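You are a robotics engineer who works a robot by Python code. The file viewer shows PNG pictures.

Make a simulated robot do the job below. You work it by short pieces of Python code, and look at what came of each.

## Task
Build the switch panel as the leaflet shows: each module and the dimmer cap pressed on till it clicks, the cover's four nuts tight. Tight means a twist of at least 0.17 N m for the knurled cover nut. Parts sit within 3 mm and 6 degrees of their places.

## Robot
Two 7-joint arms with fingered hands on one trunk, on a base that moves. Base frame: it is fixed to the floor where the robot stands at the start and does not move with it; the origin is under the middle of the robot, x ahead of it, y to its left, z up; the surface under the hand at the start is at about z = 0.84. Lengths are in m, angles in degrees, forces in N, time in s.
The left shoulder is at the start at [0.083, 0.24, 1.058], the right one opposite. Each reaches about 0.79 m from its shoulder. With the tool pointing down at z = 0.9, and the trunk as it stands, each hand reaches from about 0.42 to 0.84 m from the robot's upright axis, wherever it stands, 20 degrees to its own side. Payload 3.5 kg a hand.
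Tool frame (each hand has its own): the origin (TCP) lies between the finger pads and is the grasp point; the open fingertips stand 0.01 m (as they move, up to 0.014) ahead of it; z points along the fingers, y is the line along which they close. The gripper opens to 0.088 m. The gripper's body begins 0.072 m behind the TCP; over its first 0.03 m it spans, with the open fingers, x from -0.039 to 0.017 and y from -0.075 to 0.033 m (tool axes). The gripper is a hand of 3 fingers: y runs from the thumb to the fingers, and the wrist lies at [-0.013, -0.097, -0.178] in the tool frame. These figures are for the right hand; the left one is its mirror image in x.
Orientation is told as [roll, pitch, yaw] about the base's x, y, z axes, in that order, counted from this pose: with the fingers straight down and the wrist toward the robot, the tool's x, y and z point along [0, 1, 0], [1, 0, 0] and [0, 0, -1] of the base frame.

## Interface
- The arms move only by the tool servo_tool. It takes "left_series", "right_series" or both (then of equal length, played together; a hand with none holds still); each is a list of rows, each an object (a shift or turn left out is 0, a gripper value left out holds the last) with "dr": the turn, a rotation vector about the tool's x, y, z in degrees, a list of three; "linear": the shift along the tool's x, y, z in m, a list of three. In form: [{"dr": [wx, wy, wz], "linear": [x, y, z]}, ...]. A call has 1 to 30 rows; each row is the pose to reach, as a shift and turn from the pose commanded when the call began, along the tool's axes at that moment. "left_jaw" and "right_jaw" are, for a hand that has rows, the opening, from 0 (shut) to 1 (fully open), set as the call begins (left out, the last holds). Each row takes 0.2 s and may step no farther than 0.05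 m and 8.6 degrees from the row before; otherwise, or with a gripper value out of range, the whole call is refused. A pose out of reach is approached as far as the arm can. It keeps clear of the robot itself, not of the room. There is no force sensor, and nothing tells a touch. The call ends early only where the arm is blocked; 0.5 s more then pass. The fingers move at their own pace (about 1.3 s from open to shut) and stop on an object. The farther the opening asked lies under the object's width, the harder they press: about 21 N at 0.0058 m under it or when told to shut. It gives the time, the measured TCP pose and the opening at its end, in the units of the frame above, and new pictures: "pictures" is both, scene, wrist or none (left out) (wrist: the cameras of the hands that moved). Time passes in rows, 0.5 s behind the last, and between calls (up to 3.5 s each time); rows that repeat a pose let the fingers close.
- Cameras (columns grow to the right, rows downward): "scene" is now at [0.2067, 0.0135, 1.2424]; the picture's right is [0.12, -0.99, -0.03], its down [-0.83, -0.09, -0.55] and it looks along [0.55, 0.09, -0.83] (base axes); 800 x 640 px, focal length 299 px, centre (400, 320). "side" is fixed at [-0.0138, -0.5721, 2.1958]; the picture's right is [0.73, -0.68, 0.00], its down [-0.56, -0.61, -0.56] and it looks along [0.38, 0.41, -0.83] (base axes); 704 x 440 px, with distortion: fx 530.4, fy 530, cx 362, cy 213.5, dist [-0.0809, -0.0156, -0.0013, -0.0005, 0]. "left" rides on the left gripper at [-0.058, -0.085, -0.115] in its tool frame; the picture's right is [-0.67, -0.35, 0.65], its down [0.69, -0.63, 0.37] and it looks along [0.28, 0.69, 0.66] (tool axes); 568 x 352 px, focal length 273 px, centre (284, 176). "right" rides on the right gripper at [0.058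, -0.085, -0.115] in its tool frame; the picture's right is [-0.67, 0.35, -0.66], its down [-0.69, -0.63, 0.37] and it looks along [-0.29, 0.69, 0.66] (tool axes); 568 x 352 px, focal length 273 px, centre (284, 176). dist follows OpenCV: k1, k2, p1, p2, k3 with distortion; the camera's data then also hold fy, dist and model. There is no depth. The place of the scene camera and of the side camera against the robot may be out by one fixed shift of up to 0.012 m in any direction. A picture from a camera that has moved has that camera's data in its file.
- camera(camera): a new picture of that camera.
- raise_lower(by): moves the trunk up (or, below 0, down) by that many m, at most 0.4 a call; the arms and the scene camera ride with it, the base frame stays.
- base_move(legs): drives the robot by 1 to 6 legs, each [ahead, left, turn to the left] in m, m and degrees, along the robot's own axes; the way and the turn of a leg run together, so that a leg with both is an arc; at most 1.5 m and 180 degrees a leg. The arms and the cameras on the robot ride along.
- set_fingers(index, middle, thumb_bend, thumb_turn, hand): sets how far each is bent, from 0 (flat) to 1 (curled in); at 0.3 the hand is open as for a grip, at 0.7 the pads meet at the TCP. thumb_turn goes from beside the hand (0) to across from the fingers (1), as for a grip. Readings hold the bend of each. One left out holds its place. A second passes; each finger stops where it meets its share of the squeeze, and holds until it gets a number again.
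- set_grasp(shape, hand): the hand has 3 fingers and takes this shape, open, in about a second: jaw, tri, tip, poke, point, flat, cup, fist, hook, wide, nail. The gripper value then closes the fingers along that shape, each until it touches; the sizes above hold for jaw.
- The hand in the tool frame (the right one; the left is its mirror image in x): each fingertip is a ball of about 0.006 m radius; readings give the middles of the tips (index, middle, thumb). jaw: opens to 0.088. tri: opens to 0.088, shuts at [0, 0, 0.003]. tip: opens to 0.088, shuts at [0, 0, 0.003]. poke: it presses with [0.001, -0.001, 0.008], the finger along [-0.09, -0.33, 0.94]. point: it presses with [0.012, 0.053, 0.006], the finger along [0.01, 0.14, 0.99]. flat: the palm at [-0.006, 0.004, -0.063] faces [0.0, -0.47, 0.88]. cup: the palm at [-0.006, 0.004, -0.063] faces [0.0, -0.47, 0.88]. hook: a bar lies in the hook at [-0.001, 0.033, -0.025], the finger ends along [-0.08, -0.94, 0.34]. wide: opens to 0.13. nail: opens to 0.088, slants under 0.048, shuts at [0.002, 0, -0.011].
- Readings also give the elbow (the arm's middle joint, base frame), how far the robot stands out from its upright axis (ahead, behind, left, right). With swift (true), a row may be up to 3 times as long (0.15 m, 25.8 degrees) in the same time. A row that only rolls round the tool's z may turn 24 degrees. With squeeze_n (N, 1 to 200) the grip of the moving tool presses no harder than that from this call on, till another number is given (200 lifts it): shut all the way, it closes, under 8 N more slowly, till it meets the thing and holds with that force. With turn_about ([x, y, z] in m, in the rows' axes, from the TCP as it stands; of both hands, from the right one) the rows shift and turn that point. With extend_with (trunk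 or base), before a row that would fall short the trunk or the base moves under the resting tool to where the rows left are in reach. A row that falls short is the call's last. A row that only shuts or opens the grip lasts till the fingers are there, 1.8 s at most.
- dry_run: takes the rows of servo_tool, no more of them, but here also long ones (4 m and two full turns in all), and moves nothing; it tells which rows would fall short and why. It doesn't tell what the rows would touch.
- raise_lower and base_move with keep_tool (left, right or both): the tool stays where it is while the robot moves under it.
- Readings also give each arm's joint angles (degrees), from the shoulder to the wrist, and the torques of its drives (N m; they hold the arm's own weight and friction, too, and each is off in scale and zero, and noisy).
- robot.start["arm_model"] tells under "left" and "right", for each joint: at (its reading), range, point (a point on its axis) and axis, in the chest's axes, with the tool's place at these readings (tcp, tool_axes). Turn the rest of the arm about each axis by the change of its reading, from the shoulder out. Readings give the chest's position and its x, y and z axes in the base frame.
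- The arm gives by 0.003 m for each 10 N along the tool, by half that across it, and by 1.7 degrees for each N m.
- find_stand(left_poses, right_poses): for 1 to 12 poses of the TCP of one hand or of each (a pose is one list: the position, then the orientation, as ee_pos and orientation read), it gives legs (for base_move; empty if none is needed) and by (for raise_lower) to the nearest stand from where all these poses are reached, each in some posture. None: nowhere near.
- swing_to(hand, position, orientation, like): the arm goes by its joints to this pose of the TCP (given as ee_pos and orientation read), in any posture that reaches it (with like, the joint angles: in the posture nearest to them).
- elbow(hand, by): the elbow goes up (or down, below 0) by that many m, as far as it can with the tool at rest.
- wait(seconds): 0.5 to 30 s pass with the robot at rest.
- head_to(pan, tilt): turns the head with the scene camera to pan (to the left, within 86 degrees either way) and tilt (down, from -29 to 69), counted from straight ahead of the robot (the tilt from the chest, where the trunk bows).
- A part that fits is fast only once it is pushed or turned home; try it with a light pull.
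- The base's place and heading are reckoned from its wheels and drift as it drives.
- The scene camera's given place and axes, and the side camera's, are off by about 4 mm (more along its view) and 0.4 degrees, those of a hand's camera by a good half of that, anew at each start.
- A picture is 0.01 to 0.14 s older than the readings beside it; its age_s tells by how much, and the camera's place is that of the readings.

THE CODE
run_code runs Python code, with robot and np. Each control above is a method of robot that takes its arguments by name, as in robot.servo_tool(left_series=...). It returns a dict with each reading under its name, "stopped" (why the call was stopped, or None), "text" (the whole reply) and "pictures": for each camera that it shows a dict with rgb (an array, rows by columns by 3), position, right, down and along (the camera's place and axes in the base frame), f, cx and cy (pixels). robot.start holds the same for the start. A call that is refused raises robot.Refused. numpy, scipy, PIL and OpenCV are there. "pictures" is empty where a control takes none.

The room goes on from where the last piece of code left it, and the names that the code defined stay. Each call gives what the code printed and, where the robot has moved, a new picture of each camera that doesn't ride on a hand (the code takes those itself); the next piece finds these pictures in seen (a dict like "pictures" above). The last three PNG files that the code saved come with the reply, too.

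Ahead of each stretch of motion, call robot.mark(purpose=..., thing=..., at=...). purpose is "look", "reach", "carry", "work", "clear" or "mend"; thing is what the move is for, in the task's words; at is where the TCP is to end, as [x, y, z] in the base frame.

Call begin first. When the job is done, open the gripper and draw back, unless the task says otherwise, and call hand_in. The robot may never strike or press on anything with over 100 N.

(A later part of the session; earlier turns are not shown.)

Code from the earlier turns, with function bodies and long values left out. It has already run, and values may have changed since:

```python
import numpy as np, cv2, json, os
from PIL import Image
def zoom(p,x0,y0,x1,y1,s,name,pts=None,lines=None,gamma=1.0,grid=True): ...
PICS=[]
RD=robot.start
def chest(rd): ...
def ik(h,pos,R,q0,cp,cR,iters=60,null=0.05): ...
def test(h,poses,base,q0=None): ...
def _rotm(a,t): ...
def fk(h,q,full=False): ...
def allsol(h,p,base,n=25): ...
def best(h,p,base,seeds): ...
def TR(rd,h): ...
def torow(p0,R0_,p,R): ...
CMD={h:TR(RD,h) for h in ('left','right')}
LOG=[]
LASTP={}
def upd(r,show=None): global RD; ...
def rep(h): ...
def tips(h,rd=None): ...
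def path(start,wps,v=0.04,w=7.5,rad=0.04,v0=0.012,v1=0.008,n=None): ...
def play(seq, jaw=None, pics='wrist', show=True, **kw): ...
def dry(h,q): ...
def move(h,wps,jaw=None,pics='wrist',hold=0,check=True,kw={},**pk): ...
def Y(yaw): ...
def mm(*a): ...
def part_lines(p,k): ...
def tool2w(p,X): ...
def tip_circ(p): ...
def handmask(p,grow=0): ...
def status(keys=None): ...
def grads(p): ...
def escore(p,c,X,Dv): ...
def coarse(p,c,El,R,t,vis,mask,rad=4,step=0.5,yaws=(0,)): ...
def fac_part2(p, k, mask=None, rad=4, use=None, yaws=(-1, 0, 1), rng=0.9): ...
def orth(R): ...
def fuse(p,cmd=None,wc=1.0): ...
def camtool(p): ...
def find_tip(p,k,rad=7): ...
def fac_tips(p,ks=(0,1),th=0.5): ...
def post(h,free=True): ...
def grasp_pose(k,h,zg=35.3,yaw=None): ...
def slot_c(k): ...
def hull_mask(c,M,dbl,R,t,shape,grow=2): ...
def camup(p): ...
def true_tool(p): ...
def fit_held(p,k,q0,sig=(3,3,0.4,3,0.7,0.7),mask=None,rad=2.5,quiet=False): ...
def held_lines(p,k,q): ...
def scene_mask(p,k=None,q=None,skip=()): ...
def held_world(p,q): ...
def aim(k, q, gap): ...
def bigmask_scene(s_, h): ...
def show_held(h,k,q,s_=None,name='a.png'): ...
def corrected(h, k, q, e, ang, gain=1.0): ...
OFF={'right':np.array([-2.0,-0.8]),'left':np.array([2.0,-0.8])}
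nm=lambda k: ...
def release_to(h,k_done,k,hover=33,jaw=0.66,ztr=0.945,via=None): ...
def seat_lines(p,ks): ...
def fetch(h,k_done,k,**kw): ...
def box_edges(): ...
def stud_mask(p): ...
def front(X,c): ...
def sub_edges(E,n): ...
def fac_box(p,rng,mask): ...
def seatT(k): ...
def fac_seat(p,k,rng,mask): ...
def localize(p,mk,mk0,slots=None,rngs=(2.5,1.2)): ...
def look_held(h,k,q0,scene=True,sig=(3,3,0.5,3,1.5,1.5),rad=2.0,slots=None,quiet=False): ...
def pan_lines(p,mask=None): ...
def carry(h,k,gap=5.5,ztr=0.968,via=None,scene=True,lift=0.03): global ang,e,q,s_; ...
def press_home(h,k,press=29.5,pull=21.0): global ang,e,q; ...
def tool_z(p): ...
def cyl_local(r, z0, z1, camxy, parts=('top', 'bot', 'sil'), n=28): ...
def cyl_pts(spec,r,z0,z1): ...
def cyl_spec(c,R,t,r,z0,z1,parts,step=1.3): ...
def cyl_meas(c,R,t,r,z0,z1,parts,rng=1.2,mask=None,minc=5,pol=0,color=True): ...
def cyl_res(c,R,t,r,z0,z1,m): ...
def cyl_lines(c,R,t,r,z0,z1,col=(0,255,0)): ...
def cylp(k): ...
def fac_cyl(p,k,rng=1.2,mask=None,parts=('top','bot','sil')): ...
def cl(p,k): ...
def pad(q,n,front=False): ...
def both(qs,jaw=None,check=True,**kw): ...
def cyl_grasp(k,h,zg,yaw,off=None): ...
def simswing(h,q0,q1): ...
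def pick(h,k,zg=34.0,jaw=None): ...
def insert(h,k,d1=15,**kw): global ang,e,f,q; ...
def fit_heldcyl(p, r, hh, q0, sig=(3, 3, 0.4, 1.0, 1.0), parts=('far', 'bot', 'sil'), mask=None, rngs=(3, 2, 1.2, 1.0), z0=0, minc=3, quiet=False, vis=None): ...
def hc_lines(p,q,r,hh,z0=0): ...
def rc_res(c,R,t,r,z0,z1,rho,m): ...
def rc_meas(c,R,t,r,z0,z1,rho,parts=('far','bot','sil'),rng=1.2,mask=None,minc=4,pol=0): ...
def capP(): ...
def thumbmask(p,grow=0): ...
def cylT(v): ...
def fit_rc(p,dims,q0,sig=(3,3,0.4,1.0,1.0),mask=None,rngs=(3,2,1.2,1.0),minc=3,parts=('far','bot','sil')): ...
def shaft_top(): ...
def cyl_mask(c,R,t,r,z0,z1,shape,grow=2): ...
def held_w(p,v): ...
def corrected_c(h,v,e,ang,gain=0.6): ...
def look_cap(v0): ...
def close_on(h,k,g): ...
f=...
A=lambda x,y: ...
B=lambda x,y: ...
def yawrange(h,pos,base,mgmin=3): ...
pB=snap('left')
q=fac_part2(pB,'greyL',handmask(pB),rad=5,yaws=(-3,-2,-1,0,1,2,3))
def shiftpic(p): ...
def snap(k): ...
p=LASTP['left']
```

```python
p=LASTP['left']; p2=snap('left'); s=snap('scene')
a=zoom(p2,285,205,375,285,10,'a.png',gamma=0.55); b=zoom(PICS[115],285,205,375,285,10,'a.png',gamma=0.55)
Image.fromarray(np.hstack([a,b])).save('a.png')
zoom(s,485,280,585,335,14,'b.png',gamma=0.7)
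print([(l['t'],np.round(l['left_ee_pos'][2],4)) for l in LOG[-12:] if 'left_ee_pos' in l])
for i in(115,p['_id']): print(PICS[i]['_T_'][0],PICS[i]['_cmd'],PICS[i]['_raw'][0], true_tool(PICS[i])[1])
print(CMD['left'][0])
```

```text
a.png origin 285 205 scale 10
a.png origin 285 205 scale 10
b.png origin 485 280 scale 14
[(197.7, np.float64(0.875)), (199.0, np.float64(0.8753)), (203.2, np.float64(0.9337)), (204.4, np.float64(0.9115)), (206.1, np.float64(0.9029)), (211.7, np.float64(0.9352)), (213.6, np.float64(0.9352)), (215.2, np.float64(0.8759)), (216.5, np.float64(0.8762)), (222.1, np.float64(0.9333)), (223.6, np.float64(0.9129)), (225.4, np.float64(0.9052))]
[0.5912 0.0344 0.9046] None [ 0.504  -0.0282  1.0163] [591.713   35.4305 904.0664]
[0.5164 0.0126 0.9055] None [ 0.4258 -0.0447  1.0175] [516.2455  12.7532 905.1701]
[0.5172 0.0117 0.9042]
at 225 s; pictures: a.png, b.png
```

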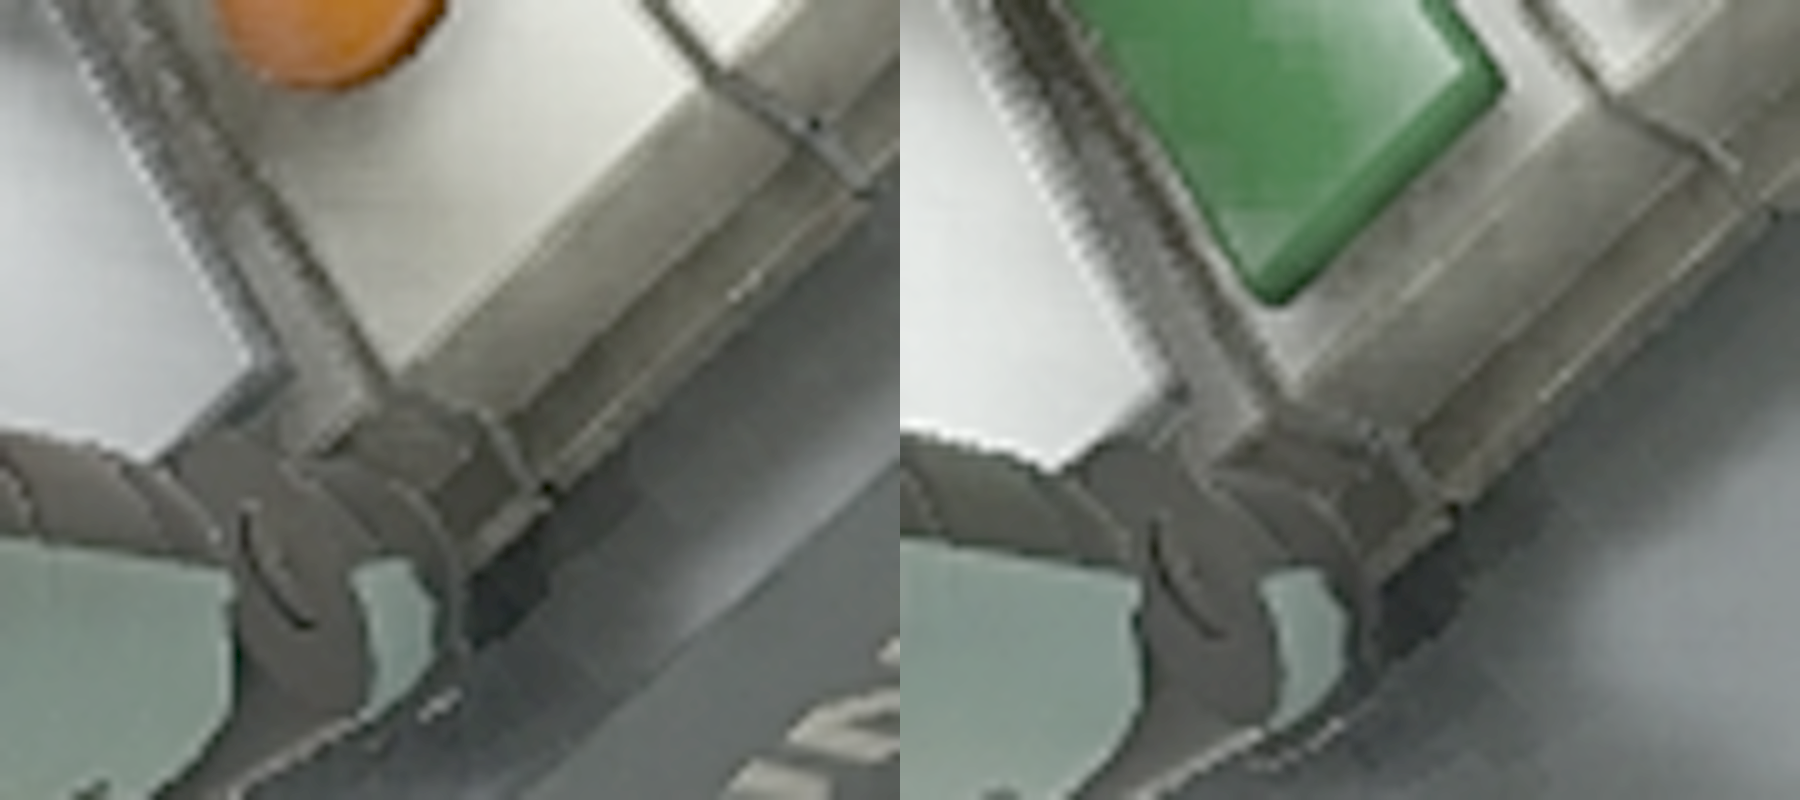

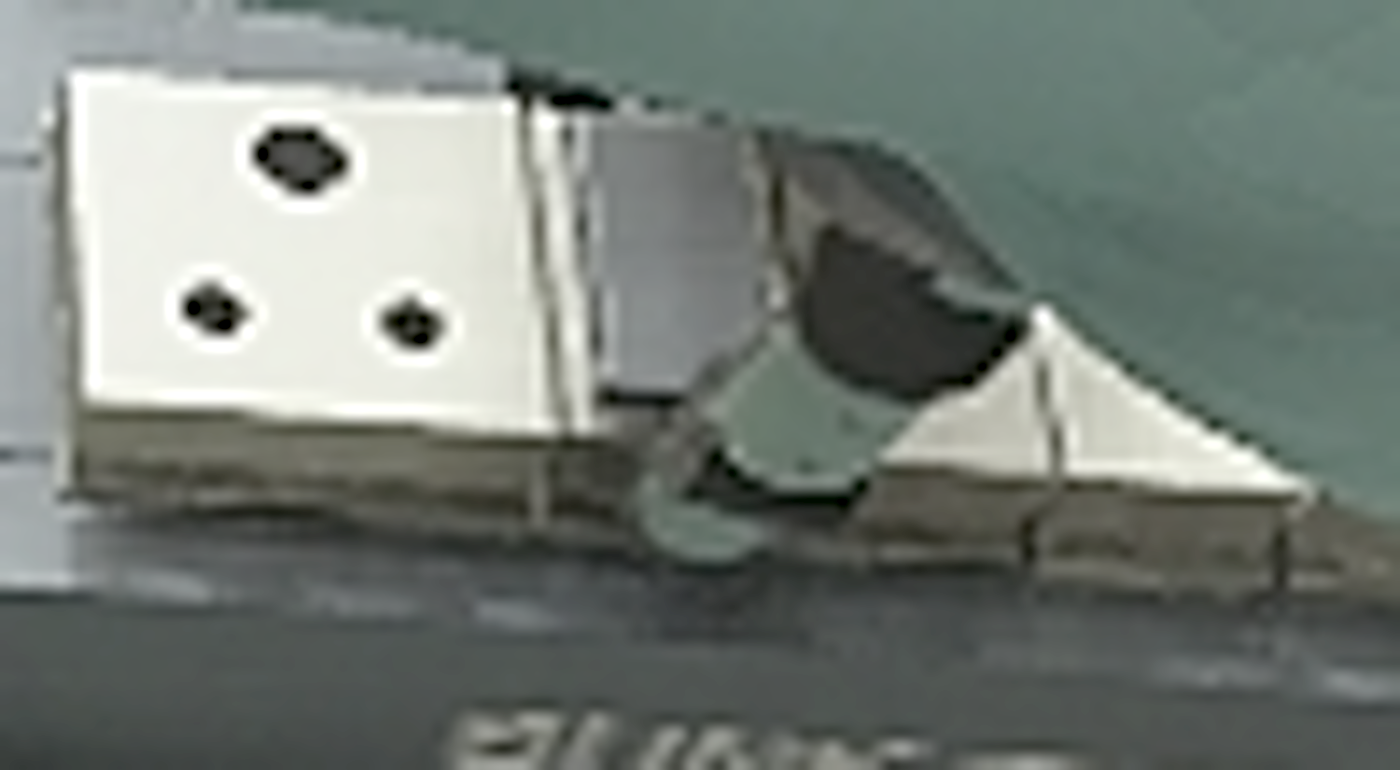

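```python
robot.mark(purpose='work',thing=nm('greyL'),at=list(f(18.5)[0]))
t0=np.array(RD['left_joint torques']); play({'left':[f(18.5)]})
p=post('left',False); print((np.array(RD['left_joint torques'])-t0).round(1))
q,e,ang,_=look_held('left','greyL',q,scene=False,sig=(0.6,0.6,0.6,0.6,0.5,0.5),rad=0); print(true_tool(p)[1],CMD['left'][0])
a=zoom(p,285,205,375,285,10,'a.png',gamma=0.55); b=zoom(p2,285,205,375,285,10,'a.png',gamma=0.55)
Image.fromarray(np.hstack([a,b])).save('a.png')
```

```text
t225.8 left [517.1  12.  905.3] [ 0.9 -1.3 -2.5] err [-0.1  0.3 -1.4] [-0.1  0.1 -0.2] w 32.2 q [ 107   17  -74   98   95 -120  140]
[ 0.2  0.8  0.8  0.2 -0.1 -0.  -0. ]
greyL held [ -2.72   1.27 -35.49   2.34  -1.15   1.32] foot-slot [ -0.38   0.02 -21.42] ang [-0.4  -0.03 -0.08] n [-0.24 -0.15 -0.53  0.    0.04 -0.04] npts [0, 144, 358, 50]
[516.7459  12.2462 905.9822] [0.5172 0.0117 0.9067]
a.png origin 285 205 scale 10
a.png origin 285 205 scale 10
at 226 s; pictures: scene, side, a.png
```

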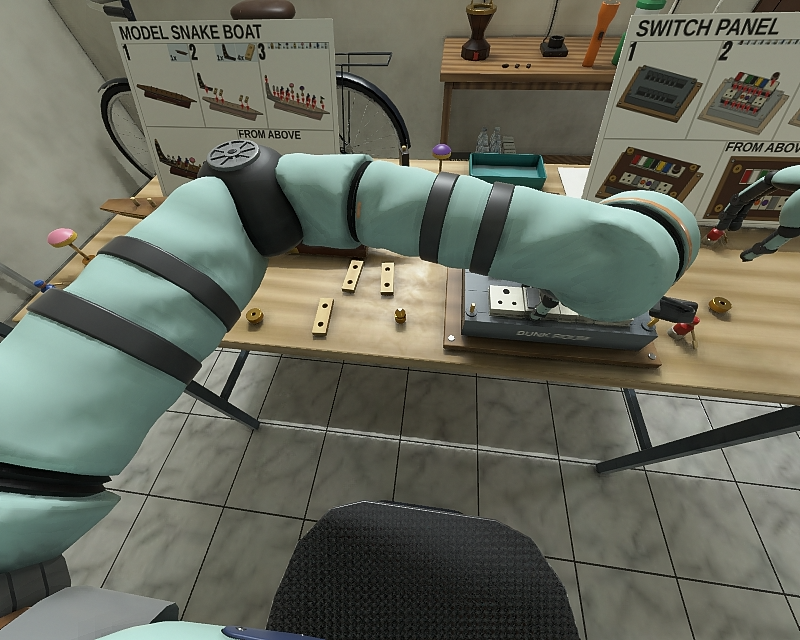

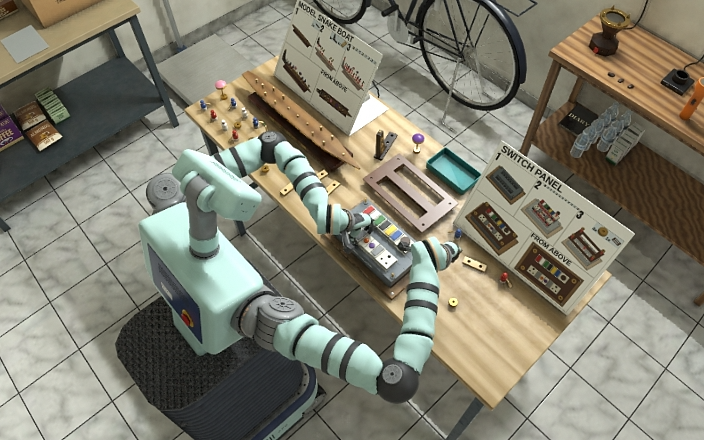

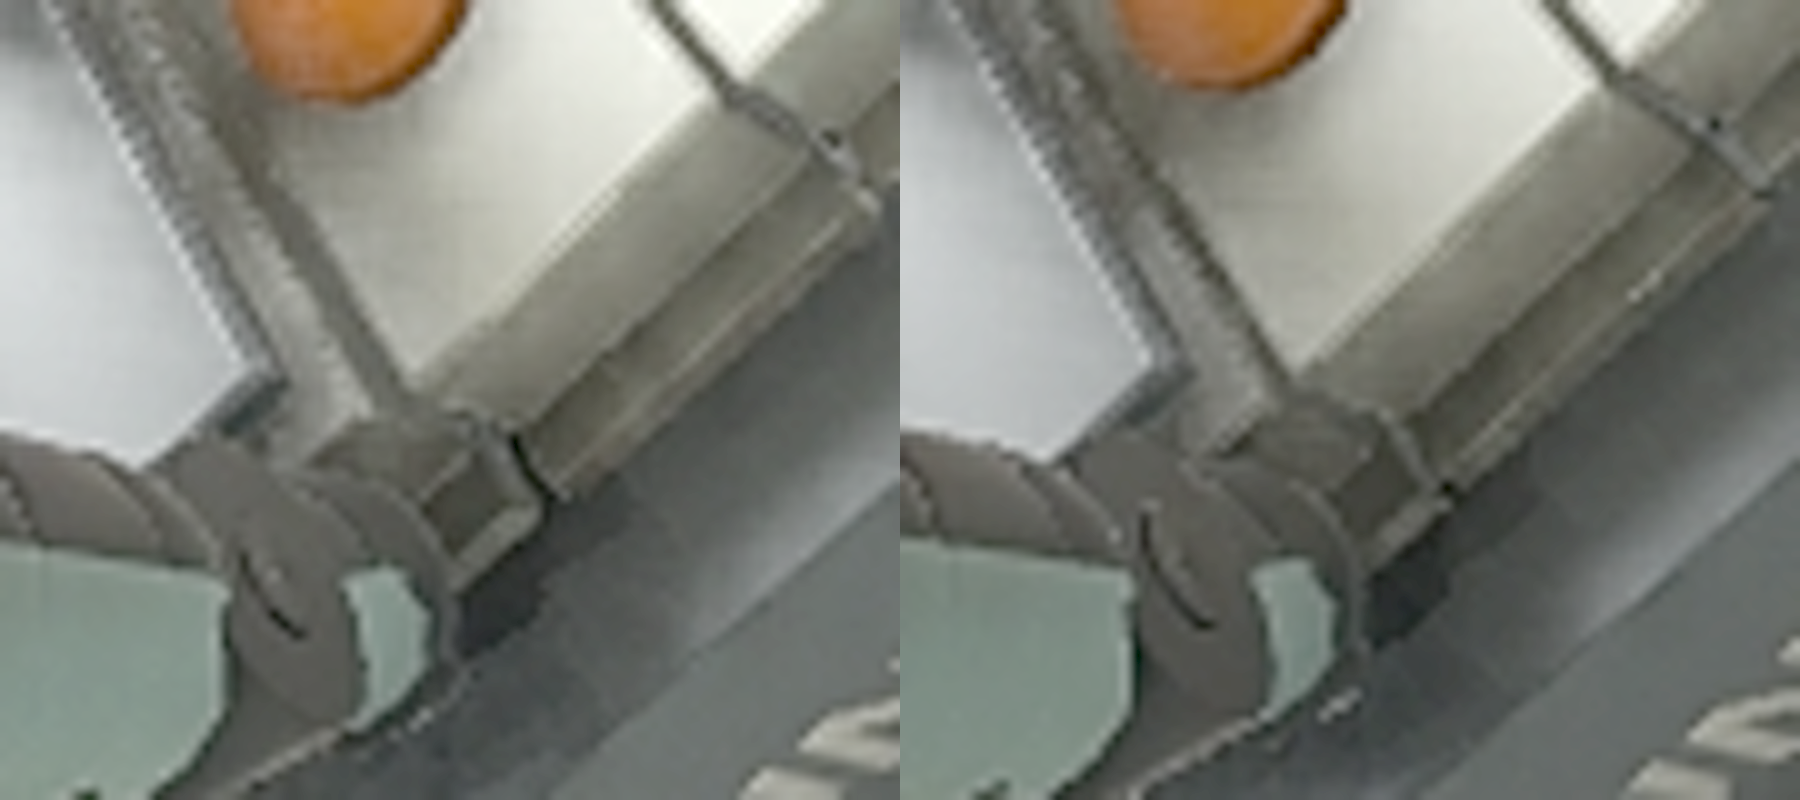

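```python
def jac(h,rd):
    cp_,cR_=chest(rd); P_,R_,pts,axs=fk(h,np.array(rd[h+'_joint angles']),True)
    return np.vstack([(np.cross(axs,P_-pts)@cR_.T).T,(axs@cR_.T).T])
print('tau per N up',jac('left',RD)[2].round(3))
prev={}
for p in PICS:
    h=p['_cam']
    if h in('left','right') and p['_rd'] is not None and h+'_ee_pos' in p['_rd']:
        t=true_tool(p)[1]
        if abs(t[0]-552)<70 and abs(t[1]+21)<125 and t[2]<945:
            rd=p['_rd']; tau=np.array(rd[h+'_joint torques']); J=jac(h,rd)[2]
            d=tau-prev.get(h,tau); prev[h]=tau
            print(p['_id'],h,rd['t'],t.round(1),'read z %.1f'%(rd[h+'_ee_pos'][2]*1000),'dF %.1f'%(J@d/(J@J)),d[:5].round(1),'w',rd[h+'_width'])
```

```text
tau per N up [ 0.388  0.123  0.32  -0.009 -0.102 -0.06   0.007]
15 right 14.8 [517.8 -88.  931.3] read z 931.0 dF 0.0 [0. 0. 0. 0. 0.] w 0.0337
17 right 16.8 [517.1 -88.  906.4] read z 906.2 dF -9.2 [-3.6 -0.9 -3.5  0.7  1. ] w 0.0336
19 right 17.7 [516.9 -88.2 902.8] read z 902.7 dF -4.5 [-1.9 -0.8 -1.4  0.4  0.8] w 0.0336
21 right 18.4 [517.  -88.4 903.2] read z 903.2 dF 15.2 [ 6.3  2.1  5.  -0.1 -2. ] w 0.0336
26 right 27.6 [517.7 -54.2 930.4] read z 929.7 dF -0.8 [-0.4 -0.5 -0.1 -0.6  0.2] w 0.033
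28 right 29.0 [517.3 -54.2 913.1] read z 913.6 dF -2.7 [-0.8 -1.1 -1.1 -0.1  0.2] w 0.0329
29 right 30.6 [517.1 -54.5 903.8] read z 903.6 dF 6.5 [ 2.8  1.8  1.9  0.3 -0.5] w 0.0324
33 right 42.9 [516.  -30.3 931.8] read z 932.2 dF -4.4 [-2.2 -1.  -1.  -0.3  0.3] w 0.0341
35 right 44.4 [515.9 -28.9 914.1] read z 914.1 dF -2.6 [-0.9 -0.5 -1.  -0.2  0.2] w 0.0341
36 right 46.2 [515.8 -29.7 904.3] read z 905.4 dF 8.7 [ 4.3 -0.3  2.7  0.8 -0.4] w 0.0331
40 right 57.6 [518.5  -5.6 931.9] read z 931.8 dF -5.7 [-3.3  1.1 -1.5 -0.7  0.3] w 0.0333
42 right 59.1 [517.   -7.  912.8] read z 912.9 dF -3.2 [-1.  -0.9 -1.5 -0.3  0.2] w 0.0332
43 right 60.8 [517.   -6.9 903.4] read z 903.2 dF 6.6 [ 2.8  1.2  2.2  0.9 -0.5] w 0.033
47 right 72.6 [591.7 -53.9 934. ] read z 934.6 dF -1.5 [-0.5 -0.3 -0.7 -0.4  0.2] w 0.0318
49 right 74.1 [591.7 -52.6 914.8] read z 915.0 dF -3.1 [-1.2 -0.8 -1.5  0.8  0.6] w 0.0318
50 right 75.7 [591.5 -52.3 904.9] read z 905.6 dF 8.5 [ 4.1  0.9  3.2  0.5 -0.9] w 0.0317
54 right 87.9 [589.8 -29.7 933.1] read z 932.4 dF -5.2 [-2.8  0.3 -1.8 -1.   0.3] w 0.0335
56 right 89.4 [590.4 -30.3 912.8] read z 914.8 dF -2.8 [-1.5 -0.3 -1.  -0.3 -0. ] w 0.0336
57 right 91.0 [590.4 -30.3 903.7] read z 903.5 dF 7.5 [ 3.8  1.3  2.4  0.  -0.8] w 0.0331
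61 right 102.5 [590.6  -7.7 931.9] read z 933.2 dF -4.2 [-2.  -1.1 -1.3  0.2  0.9] w 0.0314
63 right 103.9 [590.7  -7.4 913.6] read z 913.1 dF -2.1 [-1.1 -0.1 -0.7 -0.1  0.1] w 0.0312
64 right 105.7 [591.2  -7.7 904.3] read z 904.2 dF 8.3 [ 4.4  1.3  2.4 -0.3 -0.9] w 0.031
69 right 118.0 [590.3  15.5 932.1] read z 932.1 dF -5.9 [-2.9 -1.  -1.9  0.4  0.8] w 0.0331
71 right 119.5 [589.2  17.  913.7] read z 914.2 dF -3.7 [-1.9 -1.2 -1.  -0.4  0.3] w 0.0331
72 right 121.4 [589.3  16.5 904.5] read z 904.5 dF 9.6 [ 5.1  0.6  3.  -0.  -1. ] w 0.0327
73 right 122.2 [589.1  16.3 903.3] read z 902.8 dF -24.1 [-12.3  -2.6  -7.9   0.4   2.7] w 0.0336
77 right 135.1 [590.9  60.1 932.7] read z 933.7 dF 18.8 [ 9.7  2.1  5.9 -0.1 -2. ] w 0.0322
79 right 136.6 [591.5  61.2 912.4] read z 913.5 dF -3.4 [-1.8 -0.6 -0.9 -0.1  0.3] w 0.0322
80 right 138.2 [591.6  60.9 903.7] read z 904.3 dF 7.2 [ 3.3  2.   2.3  0.3 -0.9] w 0.032
89 left 155.8 [590.3 -91.4 941.5] read z 940.2 dF 0.0 [0. 0. 0. 0. 0.] w 0.0317
92 left 157.4 [590.3 -92.1 914.6] read z 914.3 dF -3.3 [-2.   1.1 -1.1 -0.6 -0.1] w 0.0312
93 left 159.1 [591.  -91.8 904.5] read z 903.9 dF 5.8 [ 2.9  1.5  1.4  0.2 -0.7] w 0.0311
97 right 171.3 [589.7 -86.6 933.2] read z 933.7 dF -4.9 [-2.9 -0.3 -1.1 -0.   0.6] w 0.0198
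99 right 172.8 [588.4 -84.6 921.5] read z 921.7 dF -0.5 [-0.2  0.1 -0.3 -0.1 -0. ] w 0.0198
100 right 173.9 [588.4 -84.7 915.3] read z 915.3 dF -9.9 [-4.8 -2.2 -3.4 -0.1  0.9] w 0.0213
101 right 174.8 [588.  -84.8 917.5] read z 917.5 dF 14.7 [ 7.   2.6  5.3 -0.  -1.4] w 0.0189
105 left 189.0 [516.   48.  932.2] read z 932.1 dF -6.1 [-3.7 -1.8 -0.2 -0.3  0.8] w 0.0305
107 left 190.4 [519.4  47.3 913.7] read z 912.6 dF -4.4 [-1.9 -0.6 -1.5  0.9  0.7] w 0.0314
108 left 192.0 [519.7  47.2 904.3] read z 903.7 dF 6.4 [ 2.9  1.7  1.7 -0.9 -0.9] w 0.0313
112 left 203.2 [590.9  35.5 933.3] read z 933.7 dF -0.0 [ 0.2 -1.1  0.   0.2  0.2] w 0.0322
114 left 204.4 [591.3  36.1 912.8] read z 911.5 dF -2.3 [-1.1  0.8 -1.3 -0.5 -0.3] w 0.0326
115 left 206.1 [591.7  35.4 904.1] read z 902.9 dF 7.4 [ 3.8  1.2  2.3  0.5 -0.8] w 0.0324
123 left 222.1 [516.9  14.  934.3] read z 933.3 dF -7.9 [-3.7 -2.3 -1.1 -0.9  1.1] w 0.0333
125 left 223.6 [516.7  12.1 913. ] read z 912.9 dF -1.7 [-0.9  0.5 -0.8 -0.3 -0.2] w 0.0333
126 left 225.4 [516.2  12.8 905.2] read z 905.2 dF 9.0 [ 3.9  0.6  2.6  0.4 -1. ] w 0.0326
127 left 225.4 [515.6  13.4 905.9] read z 905.2 dF 0.0 [0. 0. 0. 0. 0.] w 0.0326
129 left 225.8 [516.7  12.2 906. ] read z 905.3 dF 1.7 [ 0.2  0.8  0.8  0.2 -0.1] w 0.0322
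at 226 s; pictures: none, as the robot has not moved
```

```python
s2=snap('scene')
a=zoom(s,505,280,565,325,14,'a.png',gamma=0.7); b=zoom(s2,505,280,565,325,14,'a.png',gamma=0.7)
Image.fromarray(np.hstack([a,b])).save('a.png')
p3=snap('left')
a=zoom(p2,255,170,365,290,8,'b.png',gamma=0.6); b=zoom(p3,255,170,365,290,8,'b.png',gamma=0.6)
Image.fromarray(np.hstack([a,b])).save('b.png')
```

```text
a.png origin 505 280 scale 14
a.png origin 505 280 scale 14
b.png origin 255 170 scale 8
b.png origin 255 170 scale 8
at 226 s; pictures: a.png, b.png
```

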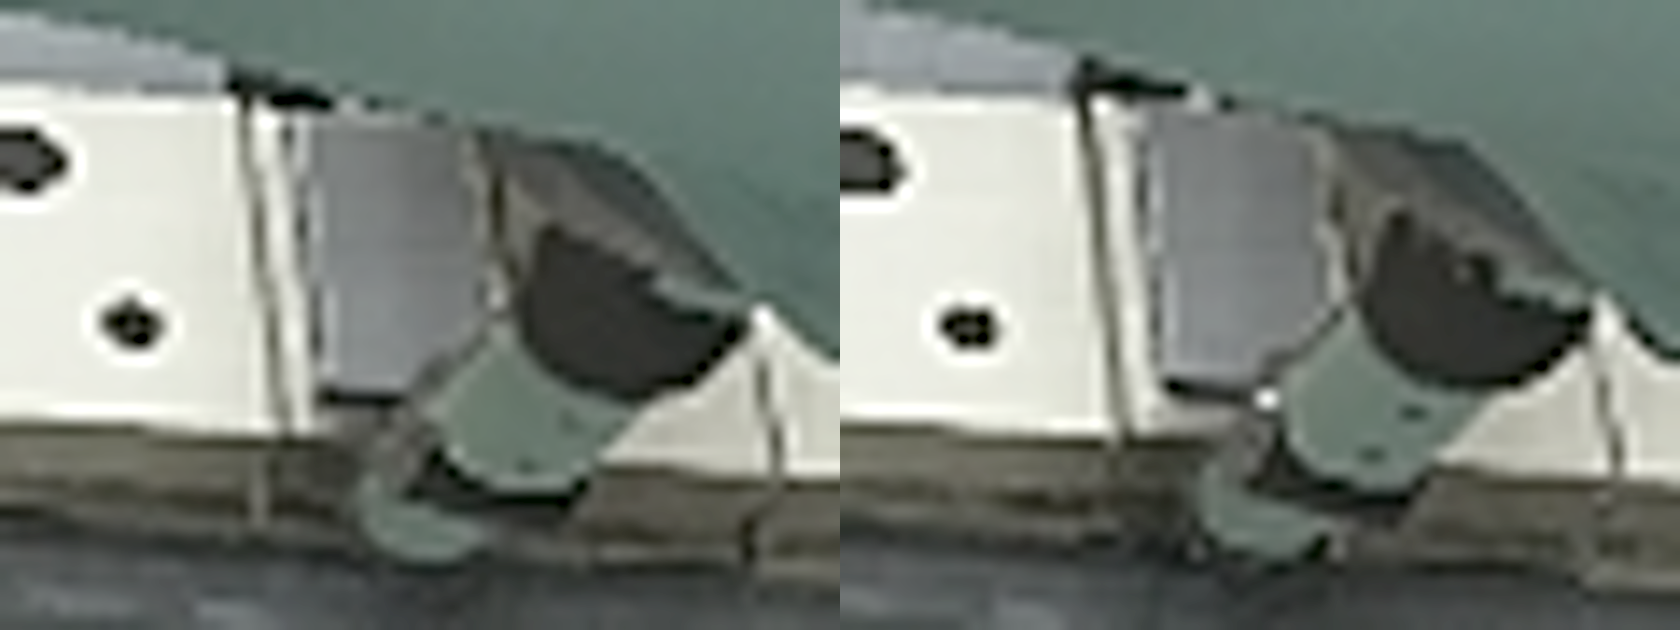

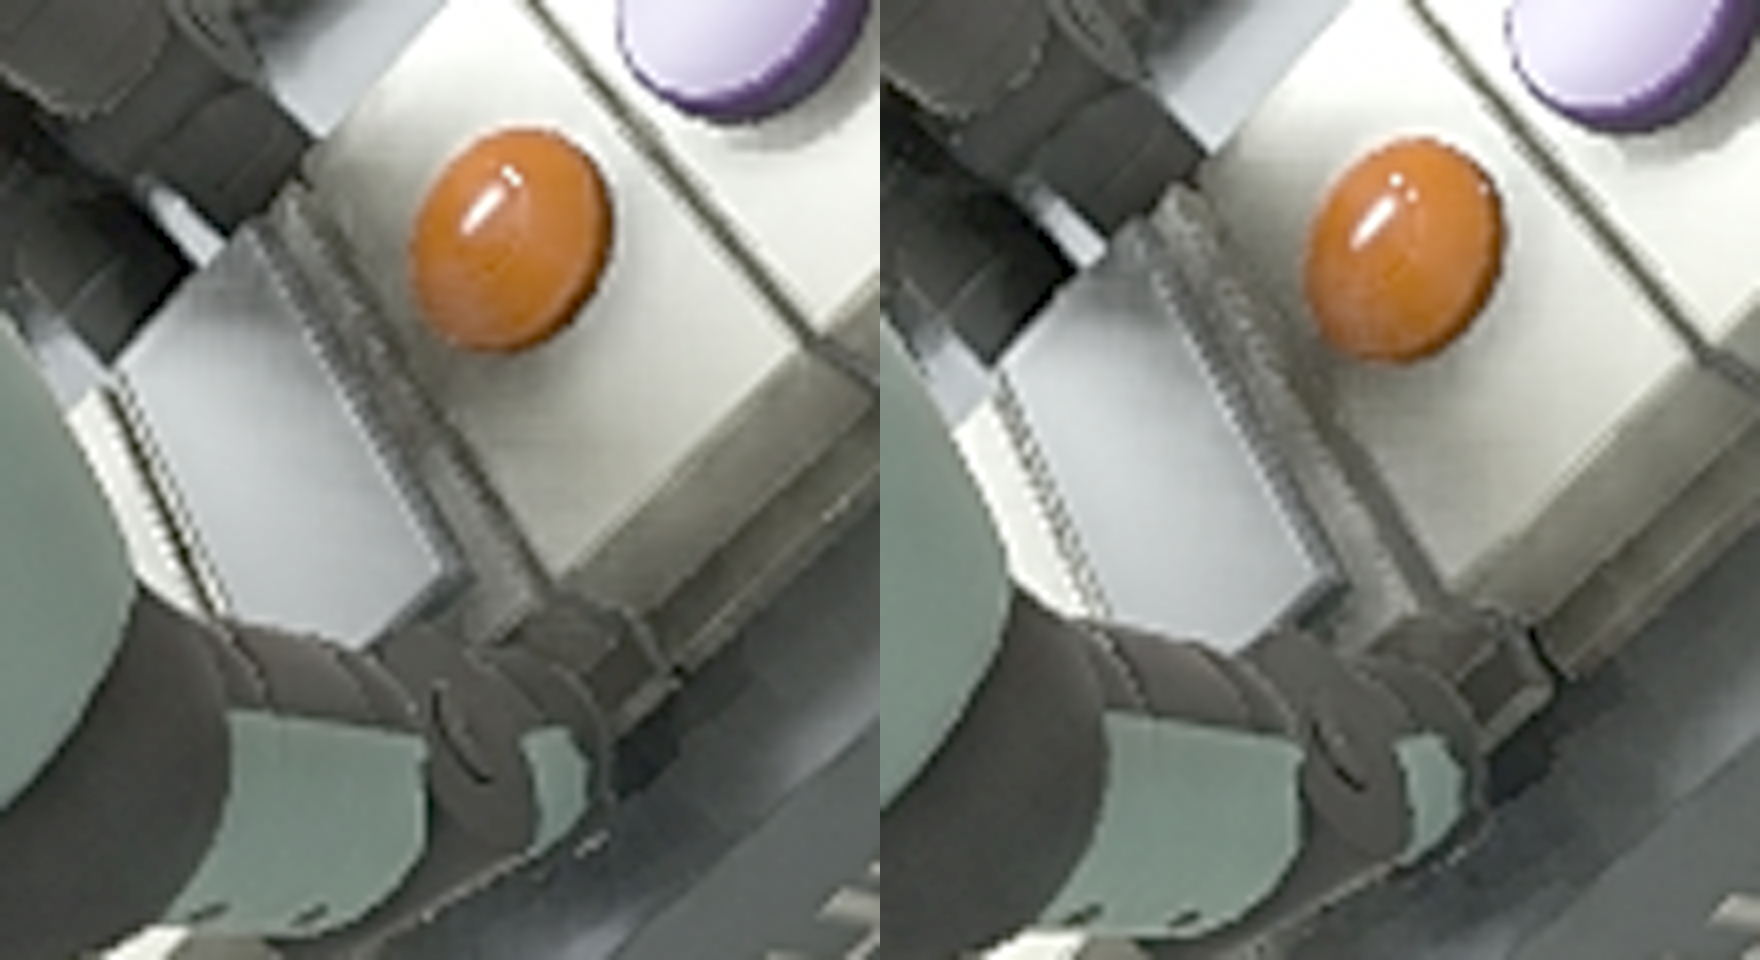

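```python
def force(h,ref):
    d=np.array(RD[h+'_joint torques'])-ref; J=jac(h,RD)[2]; return J@d/(J@J)
TREF=np.array(PICS[123]['_rd']['left_joint torques'])
def step_g(ds):
    global q,e,ang,p
    play({'left':[f(d) for d in ds]}); p=post('left',False)
    q,e,ang,_=look_held('left','greyL',q,scene=False,sig=(0.6,0.6,0.3,0.6,0.5,0.5),rad=0); print('cmd',ds[-1],CMD['left'][0][2].round(4),'true',true_tool(p)[1].round(1),'F %.1f'%force('left',TREF),tips('left').round(1).tolist())
    return p
print('F now %.1f'%force('left',TREF))
robot.mark(purpose='work',thing=nm('greyL'),at=list(f(15.5)[0]))
p4=step_g([15.5])
a=zoom(p3,255,170,365,290,8,'b.png',gamma=0.6); b=zoom(p4,255,170,365,290,8,'b.png',gamma=0.6)
Image.fromarray(np.hstack([a,b])).save('b.png')
```

```text
F now 8.9
t226.4 left [516.3  11.5 909. ] [ 0.8 -1.3 -2.5] err [-0.9 -0.2 -0.7] [-0.2  0.1 -0.2] w 32.2 q [ 107   17  -73   98   95 -120  140]
greyL held [ -2.78   1.01 -35.55   1.99  -1.03   1.38] foot-slot [ -0.72  -1.06 -17.3 ] ang [-0.28  0.05 -0.4 ] n [-0.33  0.03 -0.28 -0.    0.04  0.02] npts [0, 139, 347, 43]
cmd 15.5 0.9097 true [516.5  11.4 910.2] F 10.0 [[-4.5, 21.9, 2.6], [9.8, 22.6, 2.4], [0.7, -26.6, 2.8]]
b.png origin 255 170 scale 8
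b.png origin 255 170 scale 8
at 226 s; pictures: scene, side, b.png
```

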